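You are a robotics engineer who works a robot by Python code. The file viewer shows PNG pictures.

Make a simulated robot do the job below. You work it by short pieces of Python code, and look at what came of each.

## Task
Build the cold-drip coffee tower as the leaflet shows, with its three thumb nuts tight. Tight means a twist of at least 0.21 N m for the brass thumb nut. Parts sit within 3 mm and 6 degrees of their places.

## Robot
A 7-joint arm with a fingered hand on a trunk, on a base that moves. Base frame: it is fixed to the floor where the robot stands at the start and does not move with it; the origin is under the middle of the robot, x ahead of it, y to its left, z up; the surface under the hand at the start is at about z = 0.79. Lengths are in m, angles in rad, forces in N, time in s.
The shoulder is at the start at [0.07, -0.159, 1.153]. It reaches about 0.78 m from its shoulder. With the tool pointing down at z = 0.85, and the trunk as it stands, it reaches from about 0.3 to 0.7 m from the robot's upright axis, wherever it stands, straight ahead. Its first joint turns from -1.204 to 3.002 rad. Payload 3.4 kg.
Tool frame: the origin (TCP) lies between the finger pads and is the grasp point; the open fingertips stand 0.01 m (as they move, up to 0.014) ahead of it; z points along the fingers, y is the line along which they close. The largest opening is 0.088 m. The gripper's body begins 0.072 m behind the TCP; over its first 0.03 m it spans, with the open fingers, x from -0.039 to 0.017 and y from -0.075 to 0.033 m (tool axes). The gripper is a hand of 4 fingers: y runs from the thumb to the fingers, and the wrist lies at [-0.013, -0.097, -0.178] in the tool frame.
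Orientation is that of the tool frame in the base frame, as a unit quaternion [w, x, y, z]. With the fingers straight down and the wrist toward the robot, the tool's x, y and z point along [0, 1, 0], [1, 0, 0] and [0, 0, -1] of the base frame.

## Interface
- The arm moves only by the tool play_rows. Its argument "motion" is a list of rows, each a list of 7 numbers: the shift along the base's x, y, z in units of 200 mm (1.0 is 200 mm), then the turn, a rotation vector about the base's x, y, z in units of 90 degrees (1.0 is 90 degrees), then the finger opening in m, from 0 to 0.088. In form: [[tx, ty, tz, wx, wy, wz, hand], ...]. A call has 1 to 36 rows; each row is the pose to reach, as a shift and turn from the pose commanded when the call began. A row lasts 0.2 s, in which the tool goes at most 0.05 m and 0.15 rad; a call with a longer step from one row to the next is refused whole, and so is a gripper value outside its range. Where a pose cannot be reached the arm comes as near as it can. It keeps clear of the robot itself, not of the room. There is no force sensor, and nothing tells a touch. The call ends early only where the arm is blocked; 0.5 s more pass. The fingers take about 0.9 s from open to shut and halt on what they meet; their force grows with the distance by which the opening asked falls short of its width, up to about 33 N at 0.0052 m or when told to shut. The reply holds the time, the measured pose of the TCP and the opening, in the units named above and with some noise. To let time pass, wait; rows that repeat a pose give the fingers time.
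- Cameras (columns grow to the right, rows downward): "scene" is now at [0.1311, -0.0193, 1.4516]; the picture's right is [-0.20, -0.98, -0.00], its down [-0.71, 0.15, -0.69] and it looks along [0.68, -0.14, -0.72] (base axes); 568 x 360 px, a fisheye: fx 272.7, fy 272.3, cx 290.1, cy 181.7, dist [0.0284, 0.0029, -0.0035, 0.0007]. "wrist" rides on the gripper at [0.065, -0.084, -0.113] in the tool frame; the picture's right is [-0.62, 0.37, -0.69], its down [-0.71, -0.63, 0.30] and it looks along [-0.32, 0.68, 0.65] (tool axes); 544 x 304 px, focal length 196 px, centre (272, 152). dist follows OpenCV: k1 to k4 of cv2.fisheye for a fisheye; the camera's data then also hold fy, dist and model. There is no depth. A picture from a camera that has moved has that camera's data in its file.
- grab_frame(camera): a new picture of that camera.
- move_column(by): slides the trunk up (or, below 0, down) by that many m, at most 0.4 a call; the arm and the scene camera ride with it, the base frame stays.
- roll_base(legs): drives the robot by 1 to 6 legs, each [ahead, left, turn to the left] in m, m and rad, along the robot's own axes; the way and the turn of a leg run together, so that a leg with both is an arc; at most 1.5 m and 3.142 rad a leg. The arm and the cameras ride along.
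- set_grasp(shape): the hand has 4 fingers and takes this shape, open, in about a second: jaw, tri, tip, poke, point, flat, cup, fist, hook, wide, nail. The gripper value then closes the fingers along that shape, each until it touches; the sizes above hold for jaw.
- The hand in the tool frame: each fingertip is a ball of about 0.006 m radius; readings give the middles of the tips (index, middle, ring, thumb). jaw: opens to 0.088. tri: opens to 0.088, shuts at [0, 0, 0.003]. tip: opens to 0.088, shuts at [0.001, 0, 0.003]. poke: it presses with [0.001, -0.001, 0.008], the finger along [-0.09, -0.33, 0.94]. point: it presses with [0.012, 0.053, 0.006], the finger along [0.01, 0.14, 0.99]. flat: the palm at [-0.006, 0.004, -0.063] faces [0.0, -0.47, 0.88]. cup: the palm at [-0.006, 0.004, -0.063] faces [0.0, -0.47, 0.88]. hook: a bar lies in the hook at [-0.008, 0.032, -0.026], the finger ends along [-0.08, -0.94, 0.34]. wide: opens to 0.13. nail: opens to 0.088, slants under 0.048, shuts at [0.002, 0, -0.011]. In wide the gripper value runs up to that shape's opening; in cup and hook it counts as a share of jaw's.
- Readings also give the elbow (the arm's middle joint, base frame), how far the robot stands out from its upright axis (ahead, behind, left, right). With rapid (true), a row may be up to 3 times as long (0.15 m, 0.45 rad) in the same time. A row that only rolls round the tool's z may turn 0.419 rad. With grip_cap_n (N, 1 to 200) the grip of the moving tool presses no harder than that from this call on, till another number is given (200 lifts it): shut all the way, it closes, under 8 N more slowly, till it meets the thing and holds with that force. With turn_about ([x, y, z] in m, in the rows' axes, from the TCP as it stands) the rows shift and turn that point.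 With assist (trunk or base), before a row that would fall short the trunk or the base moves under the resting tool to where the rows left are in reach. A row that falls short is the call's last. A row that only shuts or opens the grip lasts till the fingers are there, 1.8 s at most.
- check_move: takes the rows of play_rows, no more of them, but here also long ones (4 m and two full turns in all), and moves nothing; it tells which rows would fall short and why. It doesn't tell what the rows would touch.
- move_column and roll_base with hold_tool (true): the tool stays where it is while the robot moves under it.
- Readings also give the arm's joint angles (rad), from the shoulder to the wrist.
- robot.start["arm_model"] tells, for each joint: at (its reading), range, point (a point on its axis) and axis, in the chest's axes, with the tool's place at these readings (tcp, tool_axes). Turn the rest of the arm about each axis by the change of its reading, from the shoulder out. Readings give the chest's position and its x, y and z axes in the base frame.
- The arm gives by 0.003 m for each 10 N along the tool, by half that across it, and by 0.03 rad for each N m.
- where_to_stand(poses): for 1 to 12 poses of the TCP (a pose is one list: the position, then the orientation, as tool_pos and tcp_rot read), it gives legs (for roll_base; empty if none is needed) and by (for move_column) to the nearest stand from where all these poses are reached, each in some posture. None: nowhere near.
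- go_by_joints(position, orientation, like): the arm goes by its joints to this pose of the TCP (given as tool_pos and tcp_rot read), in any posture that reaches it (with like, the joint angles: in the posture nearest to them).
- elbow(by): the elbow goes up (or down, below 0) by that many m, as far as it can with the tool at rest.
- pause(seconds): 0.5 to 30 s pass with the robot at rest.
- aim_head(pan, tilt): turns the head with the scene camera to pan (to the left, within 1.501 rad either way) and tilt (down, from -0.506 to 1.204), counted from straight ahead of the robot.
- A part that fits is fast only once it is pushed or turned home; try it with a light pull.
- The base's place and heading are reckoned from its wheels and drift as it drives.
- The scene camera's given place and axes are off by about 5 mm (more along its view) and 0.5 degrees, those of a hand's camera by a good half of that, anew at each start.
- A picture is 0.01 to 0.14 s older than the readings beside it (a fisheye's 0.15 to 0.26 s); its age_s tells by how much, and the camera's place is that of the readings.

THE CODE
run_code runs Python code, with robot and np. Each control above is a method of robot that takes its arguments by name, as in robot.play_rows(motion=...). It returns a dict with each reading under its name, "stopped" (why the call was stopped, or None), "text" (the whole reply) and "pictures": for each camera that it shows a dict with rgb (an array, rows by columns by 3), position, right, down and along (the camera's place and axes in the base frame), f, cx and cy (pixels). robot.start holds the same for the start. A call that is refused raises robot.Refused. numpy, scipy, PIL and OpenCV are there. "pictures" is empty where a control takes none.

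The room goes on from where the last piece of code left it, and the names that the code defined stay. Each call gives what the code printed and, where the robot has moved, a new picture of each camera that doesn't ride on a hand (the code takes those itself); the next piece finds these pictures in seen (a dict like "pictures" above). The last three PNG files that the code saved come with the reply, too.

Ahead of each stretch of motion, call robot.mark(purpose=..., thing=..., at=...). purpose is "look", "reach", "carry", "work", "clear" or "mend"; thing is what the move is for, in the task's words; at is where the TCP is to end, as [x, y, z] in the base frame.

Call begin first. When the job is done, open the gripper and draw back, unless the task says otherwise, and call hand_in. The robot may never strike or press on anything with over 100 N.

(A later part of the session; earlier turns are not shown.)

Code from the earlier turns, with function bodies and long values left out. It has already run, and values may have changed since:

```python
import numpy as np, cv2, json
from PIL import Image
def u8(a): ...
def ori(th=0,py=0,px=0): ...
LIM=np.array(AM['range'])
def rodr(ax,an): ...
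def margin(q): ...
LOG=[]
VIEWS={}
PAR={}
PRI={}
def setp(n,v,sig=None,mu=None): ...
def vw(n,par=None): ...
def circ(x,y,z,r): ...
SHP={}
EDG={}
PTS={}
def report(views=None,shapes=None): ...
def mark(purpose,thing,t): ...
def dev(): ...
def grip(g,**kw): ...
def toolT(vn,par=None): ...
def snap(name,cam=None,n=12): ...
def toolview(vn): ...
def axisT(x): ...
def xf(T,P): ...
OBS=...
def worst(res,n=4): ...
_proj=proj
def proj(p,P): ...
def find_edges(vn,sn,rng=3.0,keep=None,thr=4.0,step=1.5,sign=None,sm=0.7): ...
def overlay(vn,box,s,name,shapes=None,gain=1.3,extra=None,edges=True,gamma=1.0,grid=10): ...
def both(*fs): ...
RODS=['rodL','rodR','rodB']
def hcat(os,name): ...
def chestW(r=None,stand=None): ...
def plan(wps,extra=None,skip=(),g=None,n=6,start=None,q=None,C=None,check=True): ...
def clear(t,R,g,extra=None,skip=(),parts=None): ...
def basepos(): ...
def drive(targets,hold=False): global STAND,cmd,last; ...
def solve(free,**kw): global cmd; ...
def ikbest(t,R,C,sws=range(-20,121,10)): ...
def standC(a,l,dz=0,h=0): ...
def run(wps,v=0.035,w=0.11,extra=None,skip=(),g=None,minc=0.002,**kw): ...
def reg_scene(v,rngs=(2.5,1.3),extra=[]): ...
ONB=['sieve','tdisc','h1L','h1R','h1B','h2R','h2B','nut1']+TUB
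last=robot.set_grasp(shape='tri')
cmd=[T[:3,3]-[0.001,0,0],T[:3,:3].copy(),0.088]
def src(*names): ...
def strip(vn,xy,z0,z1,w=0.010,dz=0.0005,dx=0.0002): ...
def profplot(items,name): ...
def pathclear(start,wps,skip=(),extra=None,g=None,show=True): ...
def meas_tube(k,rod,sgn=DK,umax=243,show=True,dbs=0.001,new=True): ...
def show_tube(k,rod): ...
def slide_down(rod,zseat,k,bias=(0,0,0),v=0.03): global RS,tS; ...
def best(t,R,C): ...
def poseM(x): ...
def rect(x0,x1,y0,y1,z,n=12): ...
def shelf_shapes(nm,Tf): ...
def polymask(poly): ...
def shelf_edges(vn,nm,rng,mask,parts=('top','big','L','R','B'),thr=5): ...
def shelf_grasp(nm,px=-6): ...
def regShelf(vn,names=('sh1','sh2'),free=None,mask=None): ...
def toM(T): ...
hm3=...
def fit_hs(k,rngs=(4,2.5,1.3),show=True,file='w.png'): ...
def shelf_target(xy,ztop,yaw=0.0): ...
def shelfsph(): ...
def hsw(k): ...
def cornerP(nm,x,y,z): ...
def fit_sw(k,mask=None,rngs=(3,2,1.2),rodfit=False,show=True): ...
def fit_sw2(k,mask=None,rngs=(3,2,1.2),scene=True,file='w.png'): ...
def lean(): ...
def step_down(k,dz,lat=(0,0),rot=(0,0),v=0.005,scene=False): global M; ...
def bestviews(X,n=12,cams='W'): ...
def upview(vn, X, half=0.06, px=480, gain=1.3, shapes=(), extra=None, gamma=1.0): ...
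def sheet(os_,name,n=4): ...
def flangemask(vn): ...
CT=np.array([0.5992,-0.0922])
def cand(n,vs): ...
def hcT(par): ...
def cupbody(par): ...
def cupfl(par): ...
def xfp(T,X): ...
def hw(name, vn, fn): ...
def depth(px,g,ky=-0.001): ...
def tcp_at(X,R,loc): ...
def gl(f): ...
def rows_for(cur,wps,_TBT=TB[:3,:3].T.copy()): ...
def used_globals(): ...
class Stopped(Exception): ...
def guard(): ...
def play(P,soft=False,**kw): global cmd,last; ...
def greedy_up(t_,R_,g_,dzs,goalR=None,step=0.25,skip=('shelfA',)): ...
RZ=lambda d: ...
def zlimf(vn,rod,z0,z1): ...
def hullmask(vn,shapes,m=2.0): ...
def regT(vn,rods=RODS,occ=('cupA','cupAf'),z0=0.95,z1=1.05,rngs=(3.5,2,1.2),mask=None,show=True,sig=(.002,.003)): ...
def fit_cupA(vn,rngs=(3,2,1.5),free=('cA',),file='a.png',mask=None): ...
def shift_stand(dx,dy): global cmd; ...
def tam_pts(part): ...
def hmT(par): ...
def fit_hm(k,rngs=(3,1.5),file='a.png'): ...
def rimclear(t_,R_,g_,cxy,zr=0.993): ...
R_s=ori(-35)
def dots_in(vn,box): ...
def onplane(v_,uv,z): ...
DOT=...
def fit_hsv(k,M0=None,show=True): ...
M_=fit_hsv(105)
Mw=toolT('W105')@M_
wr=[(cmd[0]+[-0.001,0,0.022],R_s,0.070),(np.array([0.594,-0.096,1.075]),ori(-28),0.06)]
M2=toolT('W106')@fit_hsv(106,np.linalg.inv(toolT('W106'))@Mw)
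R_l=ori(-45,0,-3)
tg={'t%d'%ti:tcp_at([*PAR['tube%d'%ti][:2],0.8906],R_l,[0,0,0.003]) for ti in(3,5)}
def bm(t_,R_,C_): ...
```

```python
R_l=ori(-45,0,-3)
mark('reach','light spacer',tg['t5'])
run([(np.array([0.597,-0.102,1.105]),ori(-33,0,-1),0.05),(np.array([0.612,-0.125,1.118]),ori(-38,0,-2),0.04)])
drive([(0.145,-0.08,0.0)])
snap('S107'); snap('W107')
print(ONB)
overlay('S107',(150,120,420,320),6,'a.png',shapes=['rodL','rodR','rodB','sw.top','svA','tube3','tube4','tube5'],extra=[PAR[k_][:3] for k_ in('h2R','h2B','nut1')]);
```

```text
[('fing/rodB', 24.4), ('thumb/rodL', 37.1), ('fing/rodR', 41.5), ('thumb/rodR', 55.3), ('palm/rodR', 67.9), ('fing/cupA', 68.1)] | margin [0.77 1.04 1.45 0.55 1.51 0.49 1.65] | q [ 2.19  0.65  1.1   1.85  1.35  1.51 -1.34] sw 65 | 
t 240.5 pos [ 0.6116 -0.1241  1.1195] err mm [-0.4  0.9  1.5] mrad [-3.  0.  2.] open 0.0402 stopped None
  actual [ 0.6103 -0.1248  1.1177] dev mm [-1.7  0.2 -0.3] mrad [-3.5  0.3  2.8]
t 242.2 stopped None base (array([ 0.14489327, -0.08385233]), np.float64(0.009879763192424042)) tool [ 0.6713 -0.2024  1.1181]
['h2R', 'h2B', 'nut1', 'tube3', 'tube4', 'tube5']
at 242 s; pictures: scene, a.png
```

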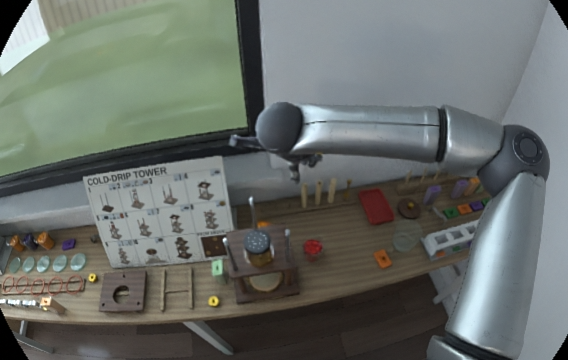

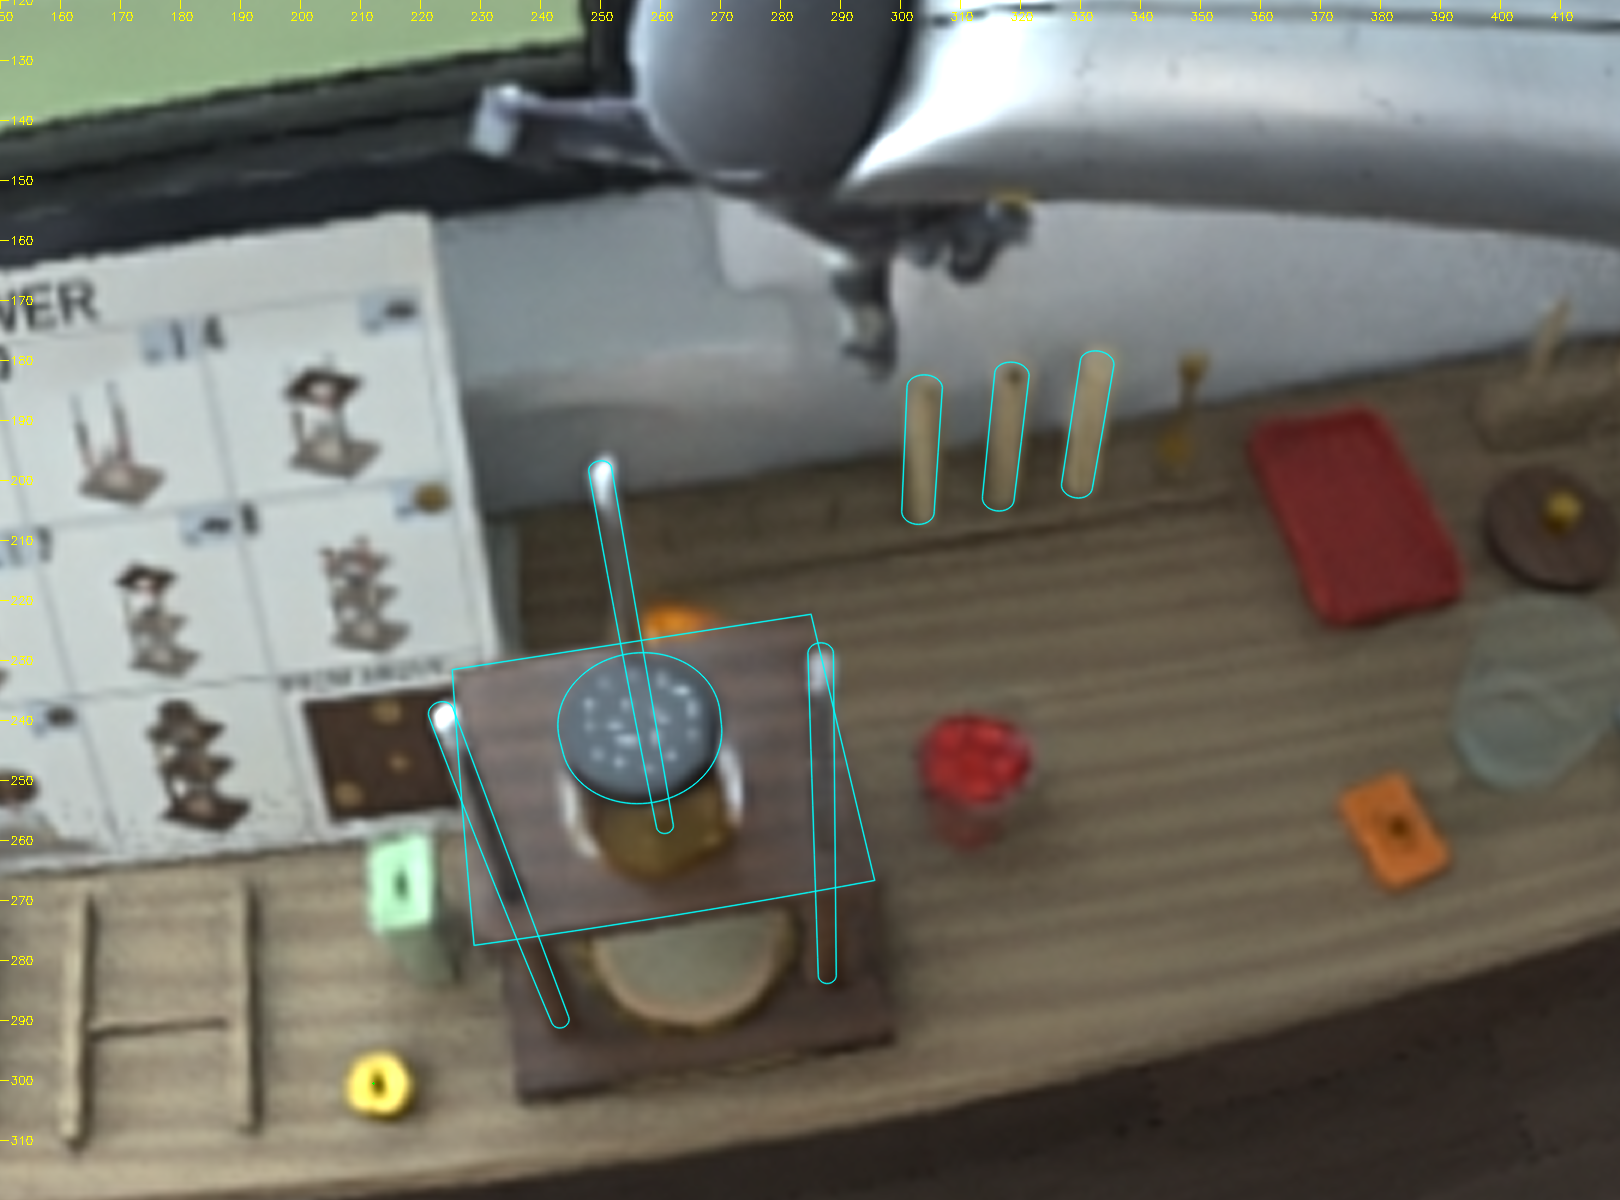

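```python
for rng in (2.5,1.3):
    for n_ in('tube3','tube4','tube5'): find_edges('W107',n_,rng,thr=8,keep=hm3)
    reg_scene('S107',rngs=(rng,),extra=['W107'])
report(views=['W107']); print(PAR['st6'],PAR['st5'])
P5=tcp_at([*PAR['tube5'][:2],0.8906],R_l,[0,0,0.003])
wr=[(np.array([0.765,-0.29,1.06]),ori(-43,0,-3),0.034),(P5+[-0.004,0.002,0.07],R_l,0.030),(P5+[0,0,0.02],R_l,0.030)]
pathclear(cmd,wr); plan(wr)
overlay('W107',(150,80,350,230),7,'a.png',shapes=['tube3','tube4','tube5']);
```

```text
('S107', 'tube3') 33 mean -0.48 mad 0.48; ('S107', 'tube4') 33 mean -0.23 mad 0.24; ('S107', 'tube5') 38 mean 0.06 mad 0.20; ('S107', 'h2R') 2 [-0.2 -0.1]; ('S107', 'h2B') 2 [ 0.2 -0. ]; ('S107', 'nut1') 2 [0.2 0.1]; 
st6 [-0.0061 -0.0007 -0.0049] sd [0.4 0.4 1.5]
cost 67 n 251
('S107', 'tube3') 33 mean -0.27 mad 0.40; ('S107', 'tube4') 33 mean -0.17 mad 0.27; ('S107', 'tube5') 38 mean 0.02 mad 0.12; ('S107', 'h2R') 2 [-0.5  0. ]; ('S107', 'h2B') 2 [-0.   0.1]; ('S107', 'nut1') 2 [-0.1  0.4]; 
('W107', 'tube3') 51 mean 0.08 mad 0.19; ('W107', 'tube4') 46 mean 0.12 mad 0.16; ('W107', 'tube5') 41 mean 0.06 mad 0.07; 
[-0.00610864 -0.00068184 -0.00486597] [-0.00552427 -0.00324947 -0.00112024]
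[('thumb/rodR', 91), ('thumb/rodR', 100), ('thumb/rodB', 108), ('thumb/rodB', 115), ('thumb/rodB', 123), ('fing/wall', 123), ('fing/wall', 115), ('fing/wall', 108), ('fing/wall', 100), ('fing/wall', 93), ('fing/wall', 86), ('fing/wall', 79), ('fing/wall', 72), ('fing/wall', 65), ('fing/wall', 58), ('fing/wall', 51), ('fing/wall', 45), ('fing/wall', 39), ('fing/wall', 33), ('fing/wall', 28), ('fing/wall', 23), ('fing/wall', 19), ('fing/wall', 16), ('fing/wall', 14), ('fing/wall', 13), ('fing/wall', 12), ('fing/wall', 11)]
[('fing/wall', 11.2), ('thumb/tube5', 12.3), ('fing/tube5', 13.1), ('thumb/tube4', 22.4), ('palm/wall', 24.0), ('fing/valve', 27.9)] | margin [0.77 0.84 1.48 0.66 1.52 0.5  1.33] | q [ 1.58  0.44  0.97  0.82  1.23  0.94 -1.66] sw 58 | every row is in reach
at 242 s; pictures: scene, a.png
```

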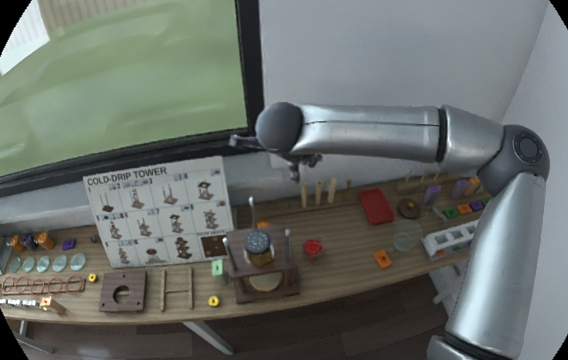

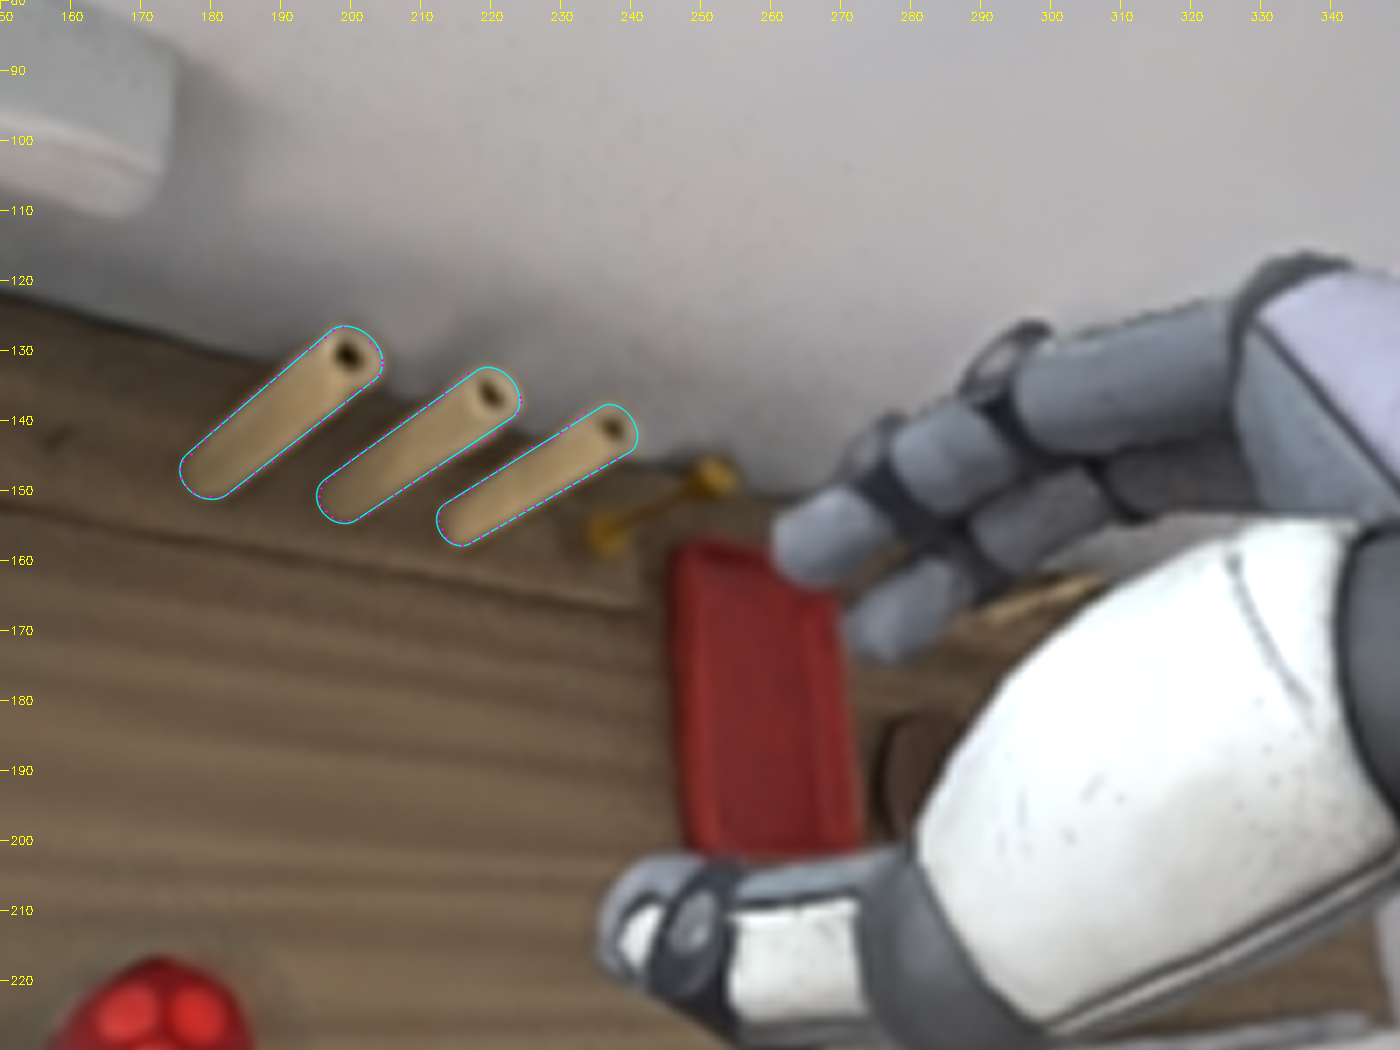

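```python
print(onplane(vw('W107'),[(150,122.5),(165,125.5),(180,129),(208,137),(262,150.5)],0.7902).round(4))
run(wr); snap('W108')
def reg_tubes(vn,names,keep=None):
    setp('n_'+vn,PAR['n_'+vn],[.002]*3+[.002]*3,mu=[0]*6)
    for rng in (3.5,2,1.2):
        for n_ in names: find_edges(vn,n_,rng,thr=8,keep=keep or hm3)
        solve(['n_'+vn],views=[vn],show=False)
    report(views=[vn]); e_=toolT(vn)[:3,3]-cmd[0]; print('n',(PAR['n_'+vn]*1000).round(1),'tool-cmd',(e_*1000).round(1)); return e_
e_=reg_tubes('W108',('tube3','tube4','tube5'))
overlay('W108',(120,90,330,260),7,'a.png',shapes=['tube3','tube4','tube5']);
```

```text
[[ 0.8803 -0.192   0.7902]
 [ 0.8824 -0.2225  0.7902]
 [ 0.8833 -0.2563  0.7902]
 [ 0.881  -0.33    0.7902]
 [ 0.882  -0.5282  0.7902]]
[('fing/wall', 11.2), ('thumb/tube5', 12.3), ('fing/tube5', 13.1), ('thumb/tube4', 22.4), ('palm/wall', 24.0), ('fing/valve', 27.9)] | margin [0.77 0.84 1.48 0.66 1.52 0.5  1.33] | q [ 1.58  0.44  0.97  0.82  1.23  0.94 -1.66] sw 58 | 
t 245.8 pos [ 0.83   -0.3462  0.9144] err mm [-0.3  0.6  0.8] mrad [ 0. -2.  4.] open 0.0299 stopped None
  actual [ 0.8299 -0.3471  0.9142] dev mm [-0.4 -0.3  0.7] mrad [ 0.8 -2.8  4.2]
('W108', 'tube3') 109 mean 0.05 mad 0.17; ('W108', 'tube4') 116 mean 0.05 mad 0.17; ('W108', 'tube5') 83 mean 0.16 mad 0.18; 
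n [-1.2 -0.5 -0.  -1.7  0.3  2.4] tool-cmd [ 0.1  0.5 -0.1]
at 246 s; pictures: scene, a.png
```

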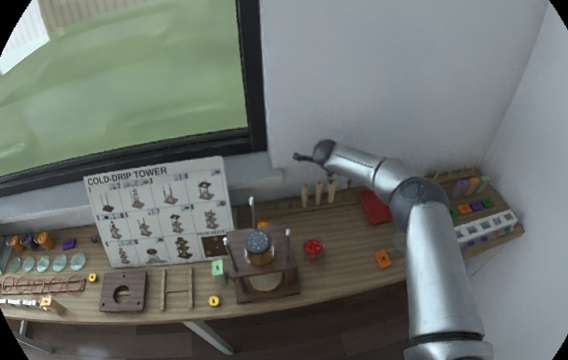

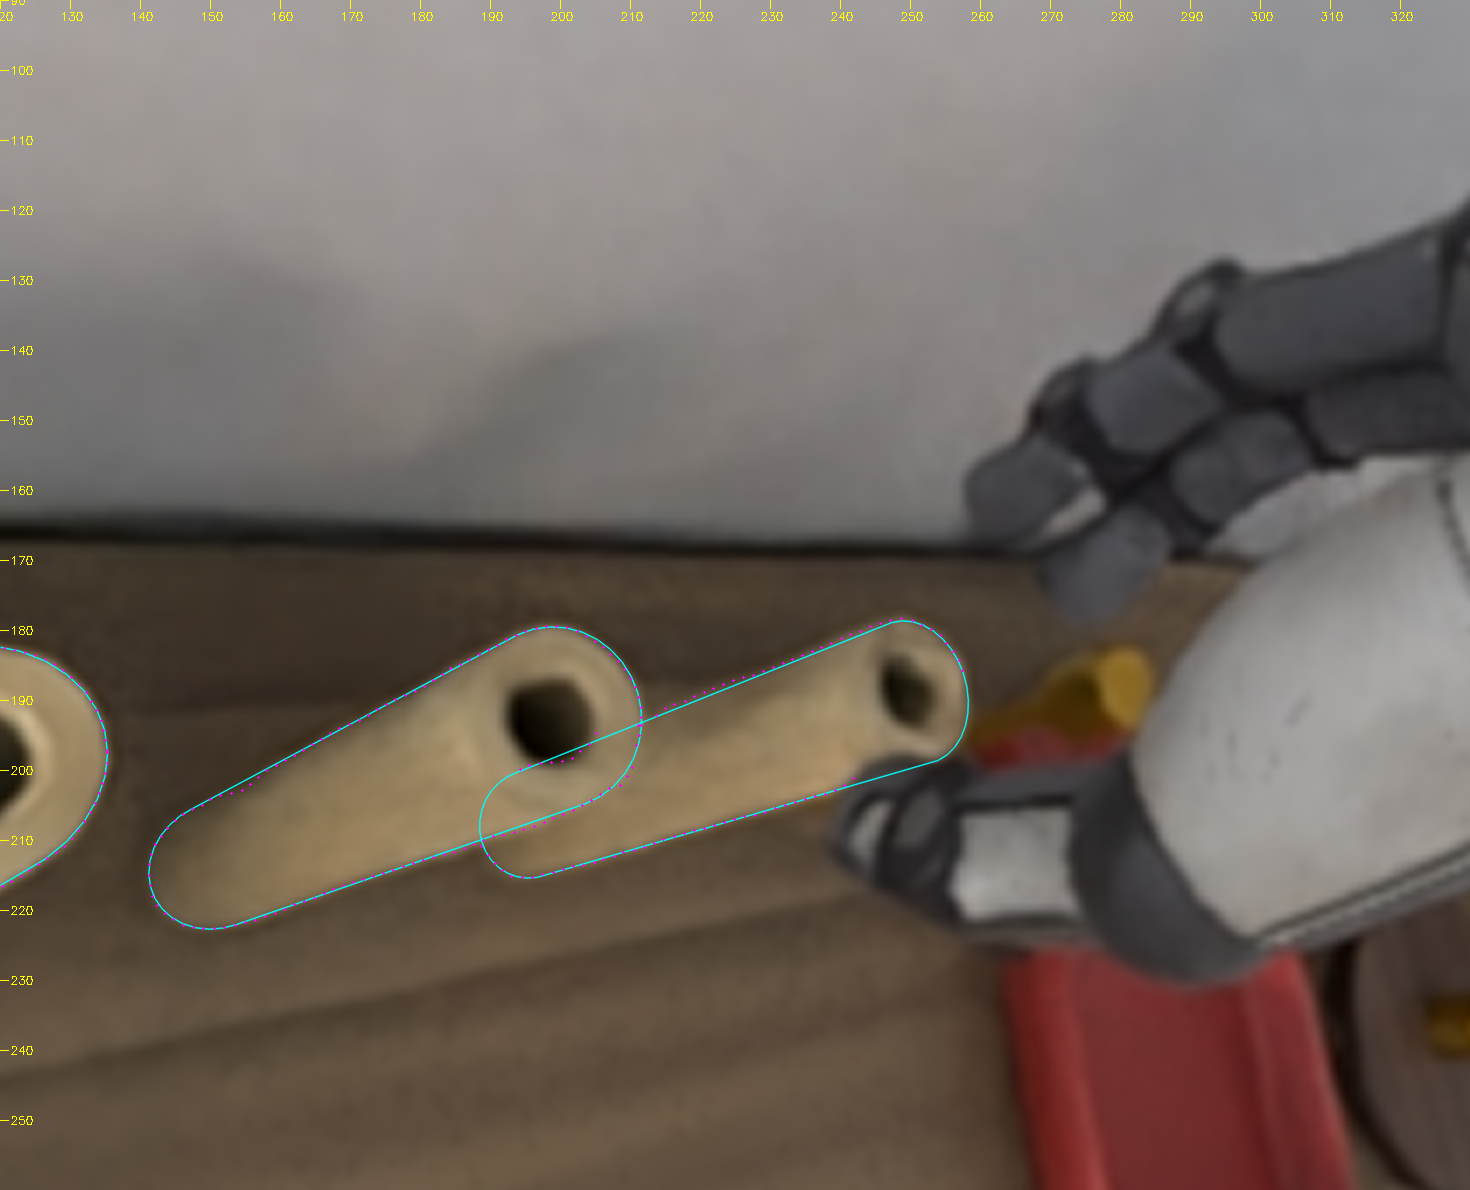

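```python
def lt_pts(par,L=None):
    L=0.0999 if L is None else L
    return xfp(axisT(par['lt']),np.r_[circ(0,0,0,0.0087),circ(0,0,L,0.0087)])
SHP['lt']=(['lt'],lt_pts)
def fit_lt(k,rngs=(4,2,1.2),file='a.png',keep=None):
    tv=toolview('W%d'%k)
    for q_ in list(EDG):
        if q_[1]=='lt': EDG.pop(q_)
    PRI['lt']=(np.r_[PAR['lt'][:3],PAR['lt'][3:]],np.array([.0008,.0008,.0015,.1,.1]))
    for rng in rngs:
        find_edges(tv,'lt',rng,sign=(-1,-0.8,-0.3),thr=5,keep=keep or (lambda e,n:e[:,0]<243))
        solve(['lt'],views=[tv],shapes=['lt'],show=False)
    report(views=[tv]); M_=axisT(PAR['lt']); print('top',(M_[:3,3]*1000).round(1),'foot',(xf(M_,[0,0,0.0999])*1000).round(1),'world dir',(toolT('W%d'%k)[:3,:3]@M_[:3,2]).round(3))
    if file: return overlay(tv,(185,150,295,240),9,file,shapes=['lt'],gain=1.5)
def lt_init(vn,ti):
    M_=np.linalg.inv(toolT(vn)); d_=M_[:3,:3]@[0,0,-1.]; setp('lt',[*xf(M_,[*PAR['tube%d'%ti][:2],0.8976]),-np.arcsin(d_[1]),np.arcsin(d_[0])],[1]*5)
Pg=P5-np.r_[e_[:2],0]
run([(Pg,R_l,0.030)],v=0.011,skip=('tube5',)); 
grip(0.0,grip_cap_n=5); snap('W109'); print(last['fingertips'])
e_=reg_tubes('W109',('tube3','tube4')); lt_init('W109',5); print(PAR['lt'].round(4))
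o1=fit_lt(109)
OBS.pop('tube5'); ONB.remove('tube5')
mark('carry','light spacer',[*PAR['rodB'][:2],1.037])
run([(cmd[0]+[0,0,0.034],R_l,0.0),(cmd[0]+[-0.012,0.004,0.075],R_l,0.0)],v=0.018,g=0.014); snap('W110'); print(last['fingertips'])
o2=fit_lt(110); hcat([o1,o2],'a.png')
```

```text
[('fing/wall', 11.3), ('fing/valve', 18.8), ('thumb/tube4', 19.0), ('palm/wall', 24.0), ('fing/tube4', 44.3), ('thumb/wall', 48.1)] | margin [1.38 0.82 1.63 0.76 1.62 1.08 1.36] | q [ 1.55  0.42  0.94  0.79  1.24  0.9  -1.64] sw 56 | 
t 246.9 pos [ 0.8301 -0.3483  0.8934] err mm [-0.2 -1.  -0.2] mrad [ 2. -1.  2.] open 0.0299 stopped None
  actual [ 0.8301 -0.3472  0.893 ] dev mm [-0.2  0.1 -0.6] mrad [ 1.9 -1.7  3. ]
t 248.5 pos [ 0.8301 -0.3483  0.8935] err mm [-0.1 -0.9 -0.1] mrad [-1. -5.  4.] open 0.0098 stopped None
[[0.0064, 0.0095, 0.0039], [-0.0072, 0.0105, 0.0042], [-0.022, -0.005, -0.0501], [0.0, -0.0126, 0.0029]]
('W109', 'tube3') 132 mean 0.05 mad 0.07; ('W109', 'tube4') 127 mean 0.05 mad 0.17; 
n [-0.5 -0.4  0.1 -0.  -0.7 -1.4] tool-cmd [ 0.4  0.5 -0.9]
[-0.0002  0.0002 -0.0049  0.0528 -0.0024]
('T109', 'lt') 50 mean -0.04 mad 0.17; 
top [-0.2  0.1 -4.7] foot [-0.  -4.9 95.1] world dir [ 0.005  0.001 -1.   ]
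[('fing/wall', 13.8), ('thumb/tube4', 22.3), ('palm/wall', 24.1), ('fing/valve', 24.1), ('fing/tube4', 37.4), ('thumb/wall', 48.2)] | margin [1.21 0.82 1.63 0.78 1.61 0.97 1.35] | q [ 1.76  0.53  0.93  1.05  1.24  1.04 -1.62] sw 58 | 
t 250.3 pos [ 0.8182 -0.3441  0.9677] err mm [ 0.  -0.8 -0.9] mrad [-1. -5.  4.] open 0.0097 stopped None
  actual [ 0.8185 -0.3436  0.9682] dev mm [ 0.3 -0.3 -0.4] mrad [ 0.1 -4.2  4.5]
[[0.0064, 0.0095, 0.0039], [-0.0072, 0.0105, 0.0042], [-0.0203, -0.0041, -0.0536], [0.0, -0.0126, 0.0029]]
('T110', 'lt') 72 mean 0.04 mad 0.08; 
top [-0.4 -0.  -4.5] foot [ 0.4 -5.1 95.2] world dir [ 0.011  0.005 -1.   ]
at 250 s; pictures: scene, a.png
```

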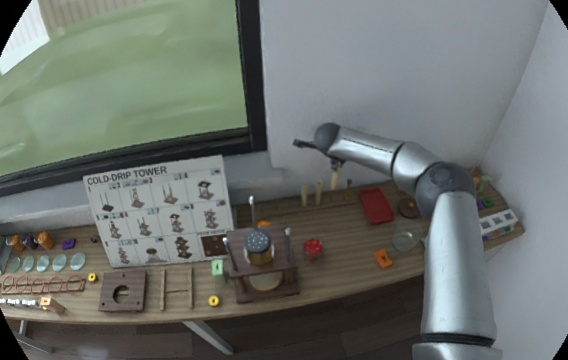

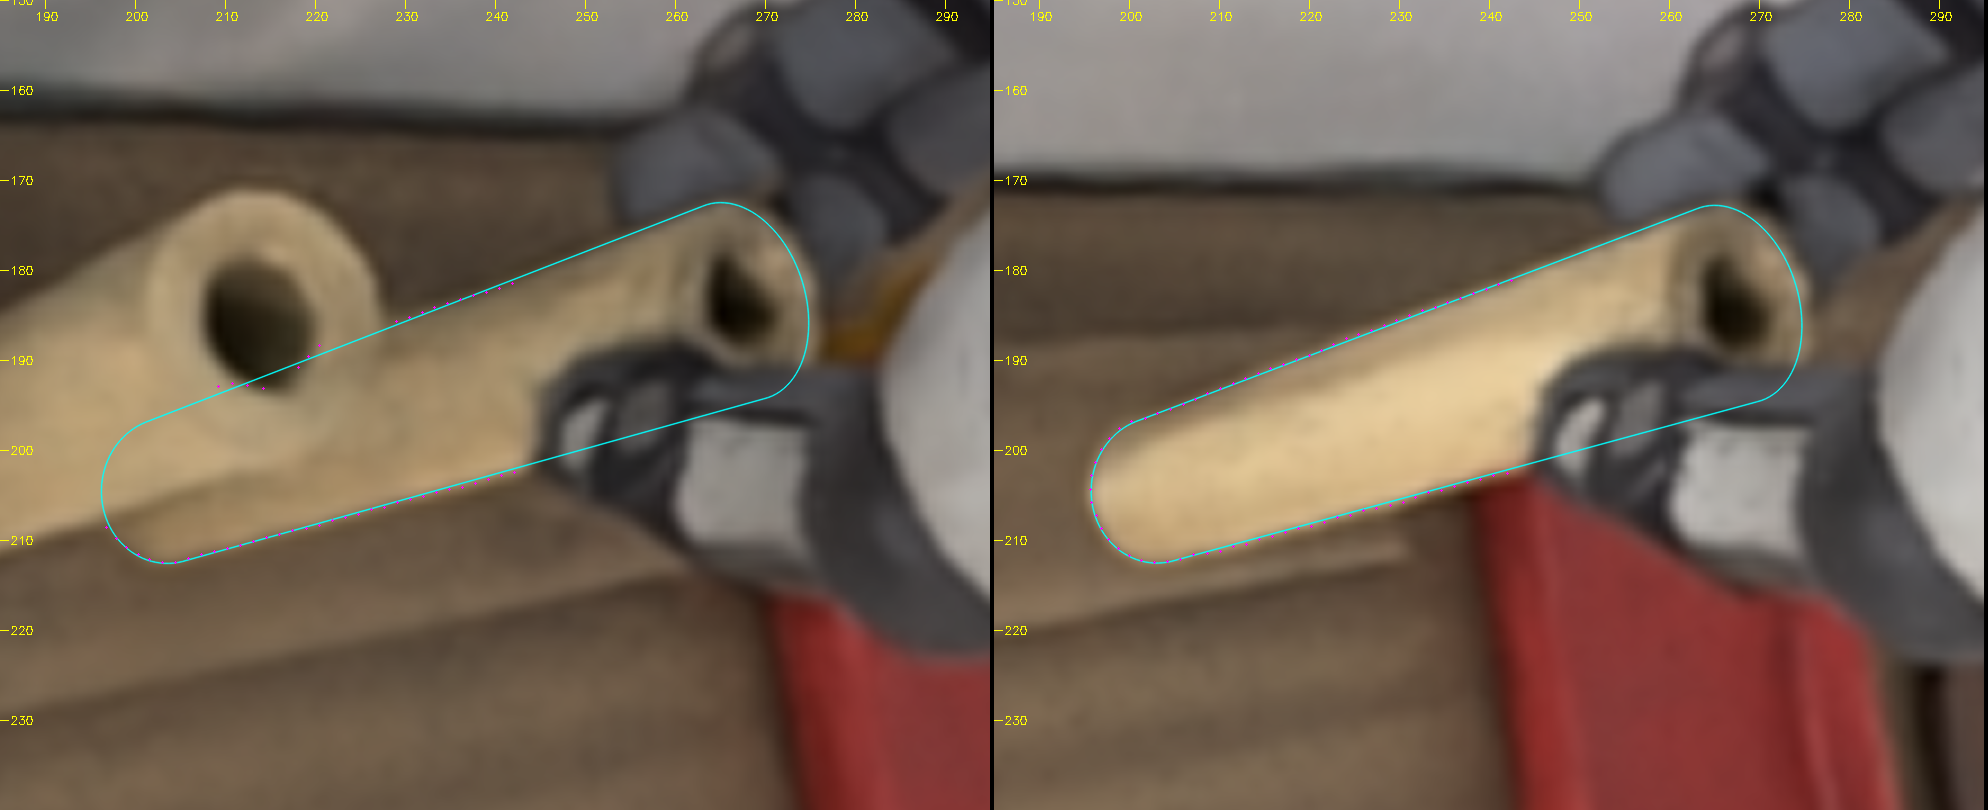

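```python
ltkeep=lambda e,n:(e[:,0]<243)|((e[:,0]>269)&(e[:,1]<188)&(e[:,1]>175))
fit_lt(110,keep=ltkeep,file=None)
def lt_sph(): return np.array([np.r_[xf(axisT(PAR['lt']),[0,0,s_]),0.0087] for s_ in np.linspace(0.009,0.0912,10)])
def lt_target(xy,zfoot,Rref):
    M_=axisT(PAR['lt']); d_=Rref@M_[:3,2]; ax_=np.cross(d_,[0,0,-1.]); s_=np.linalg.norm(ax_); R_=rodr(ax_/s_,np.arcsin(s_))@Rref
    return np.r_[xy,zfoot]-R_@xf(M_,[0,0,0.0999]),R_
P_h,R_h=lt_target(PAR['rodB'][:2],1.0712+0.005,R_l); print(P_h)
wr=[(np.array([0.772,-0.315,1.055]),R_l,0.0),(np.array([0.71,-0.20,1.165]),R_h,0.0),(P_h+[0.004,-0.010,0.014],R_h,0.0),(P_h,R_h,0.0)]
pc=pathclear(cmd,wr,extra=lt_sph(),g=0.012)
run(wr,extra=lt_sph(),g=0.012); snap('W111'); snap('S111')
Image.fromarray(cv2.resize(u8(VIEWS['W111']['rgb']*1.2),None,fx=3,fy=3,interpolation=cv2.INTER_CUBIC)).save('b.png')
fit_lt(111,keep=ltkeep);
```

```text
('T110', 'lt') 83 mean -0.03 mad 0.08; 
top [-0.7  0.  -5.4] foot [ 0.8 -5.4 94.3] world dir [ 0.014  0.012 -1.   ]
[ 0.65964477 -0.09195793  1.1706596 ]
[('held/tube4', 26), ('held/tube4', 28), ('held/tube4', 35), ('held/tube4', 46), ('held/tube4', 60), ('fing/wall', 69), ('fing/wall', 77), ('fing/wall', 84), ('fing/wall', 90), ('fing/wall', 96), ('fing/wall', 102), ('fing/wall', 108), ('fing/wall', 113), ('fing/wall', 119), ('held/rodB', 125), ('held/rodB', 109), ('held/rodB', 92), ('held/rodB', 76), ('held/rodB', 60), ('held/rodB', 44), ('held/rodB', 31), ('held/rodB', 21), ('held/rodB', 10)]
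[('held/rodB', 4.7), ('held/tube4', 26.2), ('fing/wall', 28.7), ('palm/wall', 38.6), ('held/valve', 43.9), ('held/wall', 55.4)] | margin [0.71 0.66 1.35 0.92 1.29 0.29 1.39] | q [ 2.24  0.26  1.21  1.6   1.57  1.71 -1.19] sw 56 | 
t 254.1 pos [ 0.6594 -0.0911  1.1708] err mm [-0.2  0.8  0.1] mrad [ 0. -0. -4.] open 0.0097 stopped None
  actual [ 0.659  -0.0906  1.1708] dev mm [-0.6  1.3  0.2] mrad [ 0.3 -0.8 -3.3]
('T111', 'lt') 80 mean -0.00 mad 0.18; 
top [-1.  -0.2 -5.6] foot [ 1.4 -5.7 94.1] world dir [ 0.006  0.008 -1.   ]
at 254 s; pictures: scene, b.png, a.png
```

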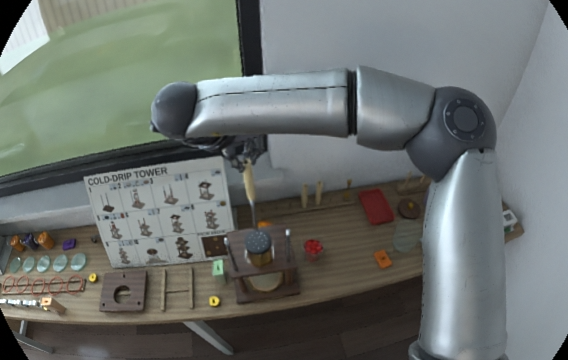

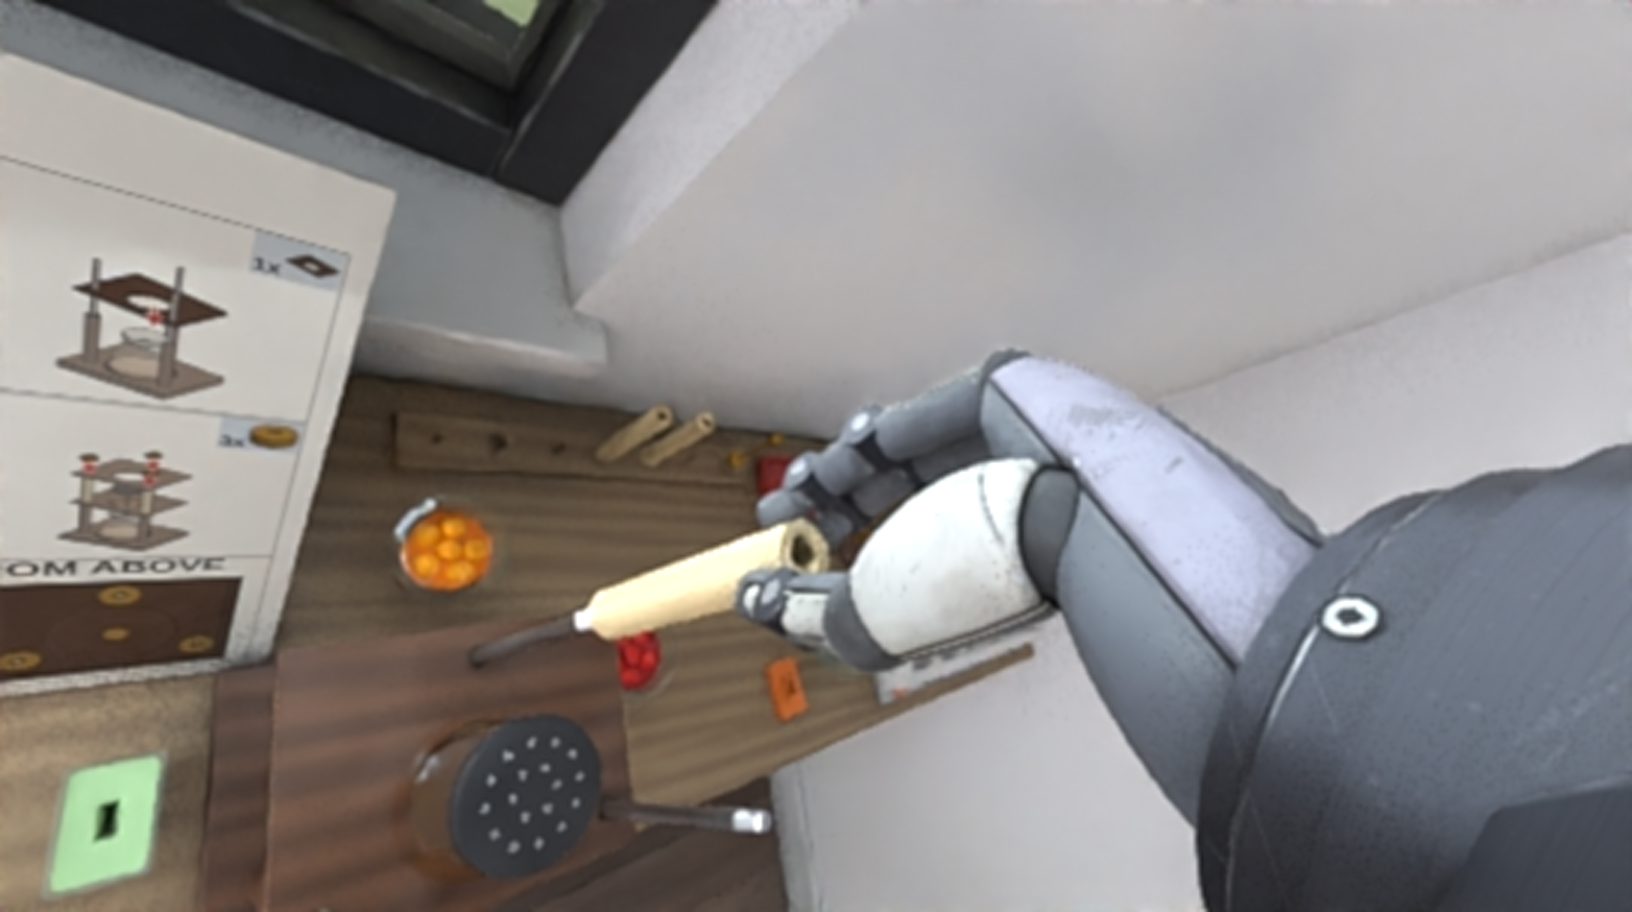

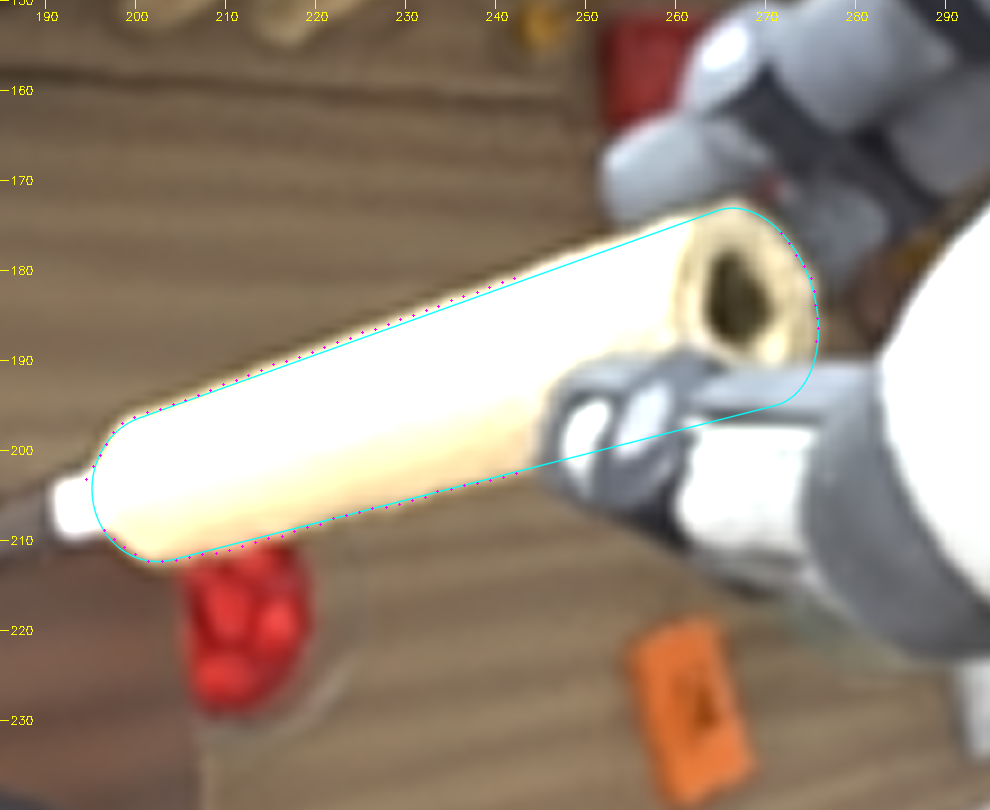

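```python
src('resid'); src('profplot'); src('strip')
for i_,X_ in enumerate(xf(poseM(PAR['svA']),DOT)): PAR['dotA%d'%i_]=X_
def add_dots(vn,tol=2.5):
    v_=vw(vn); X_=np.array([PAR['dotA%d'%i_] for i_ in range(18)]); uv=_proj(v_,X_)
    for q_ in list(PTS):
        if q_[0]==vn and q_[1].startswith('dotA'): PTS.pop(q_)
    hl_=cv2.convexHull(_proj(v_,xf(poseM(PAR['svA']),circ(0,0,0,0.025))).astype(np.float32))
    D_=dots_in(vn,lambda x,y:cv2.pointPolygonTest(hl_,(float(x),float(y)),False)>0 and 3<y<300)
    if len(D_)==0: return 0
    d_=np.linalg.norm(uv[:,None]-D_[None],axis=2); n_=0
    for i_ in range(18):
        if d_[i_].min()<tol and hm3(uv[i_][None],None)[0]: PTS[vn,'dotA%d'%i_]=(D_[d_[i_].argmin()],0.4); n_+=1
    return n_
def regT2(vn,held=(),rods=RODS,z0=0.95,z1=1.05,extra_occ=()):
    occ=['cupA','cupAf','svA']+list(held)+list(extra_occ); setp('n_'+vn,PAR['n_'+vn],[.002]*3+[.002]*3,mu=[0]*6)
    for rng in (3,2,1.2):
        hm_=both(hm3,hullmask(vn,list(held),2)) if held else hm3
        for rd in rods: find_edges(vn,rd,rng,keep=both(hm_,zlimf(vn,rd,z0,z1),hullmask(vn,['svA']+list(extra_occ),1.5)),thr=4)
        find_edges(vn,'sw.box',rng,keep=both(hm3,hullmask(vn,occ+['up'+r_ for r_ in RODS])),thr=4,step=2.0)
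        nd=add_dots(vn,rng+0.3)
        solve(['n_'+vn],views=[vn],show=False)
    report(views=[vn]); print('dots',nd,'n',(PAR['n_'+vn]*1000).round(1),'tool-cmd',((toolT(vn)[:3,3]-VIEWS[vn]['cmd'][0])*1000).round(1))
def meas_lt(k,rod,extra_occ=(),rods=RODS):
    wn,sn='W%d'%k,'S%d'%k; hw('wlt',wn,lt_pts); regT2(wn,held=['wlt'],rods=rods,extra_occ=extra_occ)
    M_=toolT(wn)@axisT(PAR['lt']); B_=xf(M_,[0,0,0.0999]); xy=PAR[rod][:2]
    print('foot-rod',((B_-np.r_[xy,1.0712])*1000).round(2),'dir',M_[:3,2].round(3),'az',[round(strip(v_,xy,1.0,1.001)[2]) for v_ in (sn,wn)])
    B2=B_-0.012*M_[:3,2]
    profplot([(sn,xy,1.02,1.05,.004),(sn,B2[:2],B_[2]+0.004,B_[2]+0.02,.0087),(wn,xy,1.02,1.045,.004),(wn,B2[:2],B_[2]+0.004,B_[2]+0.02,.0087)],'p.png')
    u_=proj(vw(wn),B_).astype(int); s_=proj(vw(sn),B_).astype(int)
    hcat([overlay(wn,(u_[0]-55,u_[1]-30,u_[0]+35,u_[1]+40),11,None,shapes=['wlt',rod],gain=1.0),overlay(sn,(s_[0]-20,s_[1]-22,s_[0]+20,s_[1]+20),18,None,shapes=['wlt',rod],gain=1.1)],'w.png')
    return B_
B_=meas_lt(111,'rodB')
```

```text
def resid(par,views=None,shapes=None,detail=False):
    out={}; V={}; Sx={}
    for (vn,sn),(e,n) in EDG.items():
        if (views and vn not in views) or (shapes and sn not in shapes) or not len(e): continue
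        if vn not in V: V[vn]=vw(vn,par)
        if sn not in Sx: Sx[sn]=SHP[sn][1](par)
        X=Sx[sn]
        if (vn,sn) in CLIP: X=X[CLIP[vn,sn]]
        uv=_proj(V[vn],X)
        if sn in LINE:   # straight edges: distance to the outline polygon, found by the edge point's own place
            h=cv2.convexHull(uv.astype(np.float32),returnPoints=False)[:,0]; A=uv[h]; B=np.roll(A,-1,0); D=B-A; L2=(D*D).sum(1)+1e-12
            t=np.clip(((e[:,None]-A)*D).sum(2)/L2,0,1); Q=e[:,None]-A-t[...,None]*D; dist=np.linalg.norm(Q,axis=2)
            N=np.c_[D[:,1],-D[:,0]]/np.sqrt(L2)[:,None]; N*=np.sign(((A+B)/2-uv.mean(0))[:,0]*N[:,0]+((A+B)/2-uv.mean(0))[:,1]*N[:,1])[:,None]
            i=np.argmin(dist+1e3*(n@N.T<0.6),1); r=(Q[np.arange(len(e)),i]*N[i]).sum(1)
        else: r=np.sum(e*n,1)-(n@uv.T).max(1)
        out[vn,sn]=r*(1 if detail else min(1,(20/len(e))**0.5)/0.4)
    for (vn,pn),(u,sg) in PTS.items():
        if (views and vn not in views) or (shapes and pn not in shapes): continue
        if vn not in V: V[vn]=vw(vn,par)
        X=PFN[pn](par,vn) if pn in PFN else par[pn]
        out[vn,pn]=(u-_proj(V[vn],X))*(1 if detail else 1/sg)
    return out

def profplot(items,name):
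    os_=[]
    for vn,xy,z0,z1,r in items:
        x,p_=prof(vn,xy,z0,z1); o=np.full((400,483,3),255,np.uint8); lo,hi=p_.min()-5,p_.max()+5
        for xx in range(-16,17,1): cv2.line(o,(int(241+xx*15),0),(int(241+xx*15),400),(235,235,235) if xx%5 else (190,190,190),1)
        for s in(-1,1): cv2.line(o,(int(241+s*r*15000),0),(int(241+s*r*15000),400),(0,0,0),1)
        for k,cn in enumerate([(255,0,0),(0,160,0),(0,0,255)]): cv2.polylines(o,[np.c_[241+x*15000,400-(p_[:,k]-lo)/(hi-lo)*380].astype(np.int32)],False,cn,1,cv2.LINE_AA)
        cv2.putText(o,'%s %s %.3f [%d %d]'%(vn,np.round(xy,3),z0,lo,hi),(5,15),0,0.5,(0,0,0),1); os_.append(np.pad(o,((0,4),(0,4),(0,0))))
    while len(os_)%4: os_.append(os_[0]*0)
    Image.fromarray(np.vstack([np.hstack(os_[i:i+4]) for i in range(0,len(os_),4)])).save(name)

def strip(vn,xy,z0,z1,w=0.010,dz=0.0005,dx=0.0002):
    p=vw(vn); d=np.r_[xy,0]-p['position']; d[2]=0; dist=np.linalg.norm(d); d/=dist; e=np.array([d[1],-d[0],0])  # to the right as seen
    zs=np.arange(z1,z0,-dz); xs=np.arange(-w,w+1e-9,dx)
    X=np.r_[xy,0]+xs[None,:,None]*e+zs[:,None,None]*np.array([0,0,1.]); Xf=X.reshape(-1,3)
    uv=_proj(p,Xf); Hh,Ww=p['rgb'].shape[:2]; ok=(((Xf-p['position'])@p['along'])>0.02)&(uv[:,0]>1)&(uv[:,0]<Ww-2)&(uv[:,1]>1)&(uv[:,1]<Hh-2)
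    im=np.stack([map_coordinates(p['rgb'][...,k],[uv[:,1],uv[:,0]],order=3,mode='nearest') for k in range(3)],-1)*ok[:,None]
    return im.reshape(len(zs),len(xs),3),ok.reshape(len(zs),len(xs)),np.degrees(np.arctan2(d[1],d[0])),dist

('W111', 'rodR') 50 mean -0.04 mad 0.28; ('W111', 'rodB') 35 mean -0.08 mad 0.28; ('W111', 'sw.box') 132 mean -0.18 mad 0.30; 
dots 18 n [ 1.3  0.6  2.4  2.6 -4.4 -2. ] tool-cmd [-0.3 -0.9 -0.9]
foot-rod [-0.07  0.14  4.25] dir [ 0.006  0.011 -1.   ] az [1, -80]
at 254 s; pictures: p.png, w.png
```

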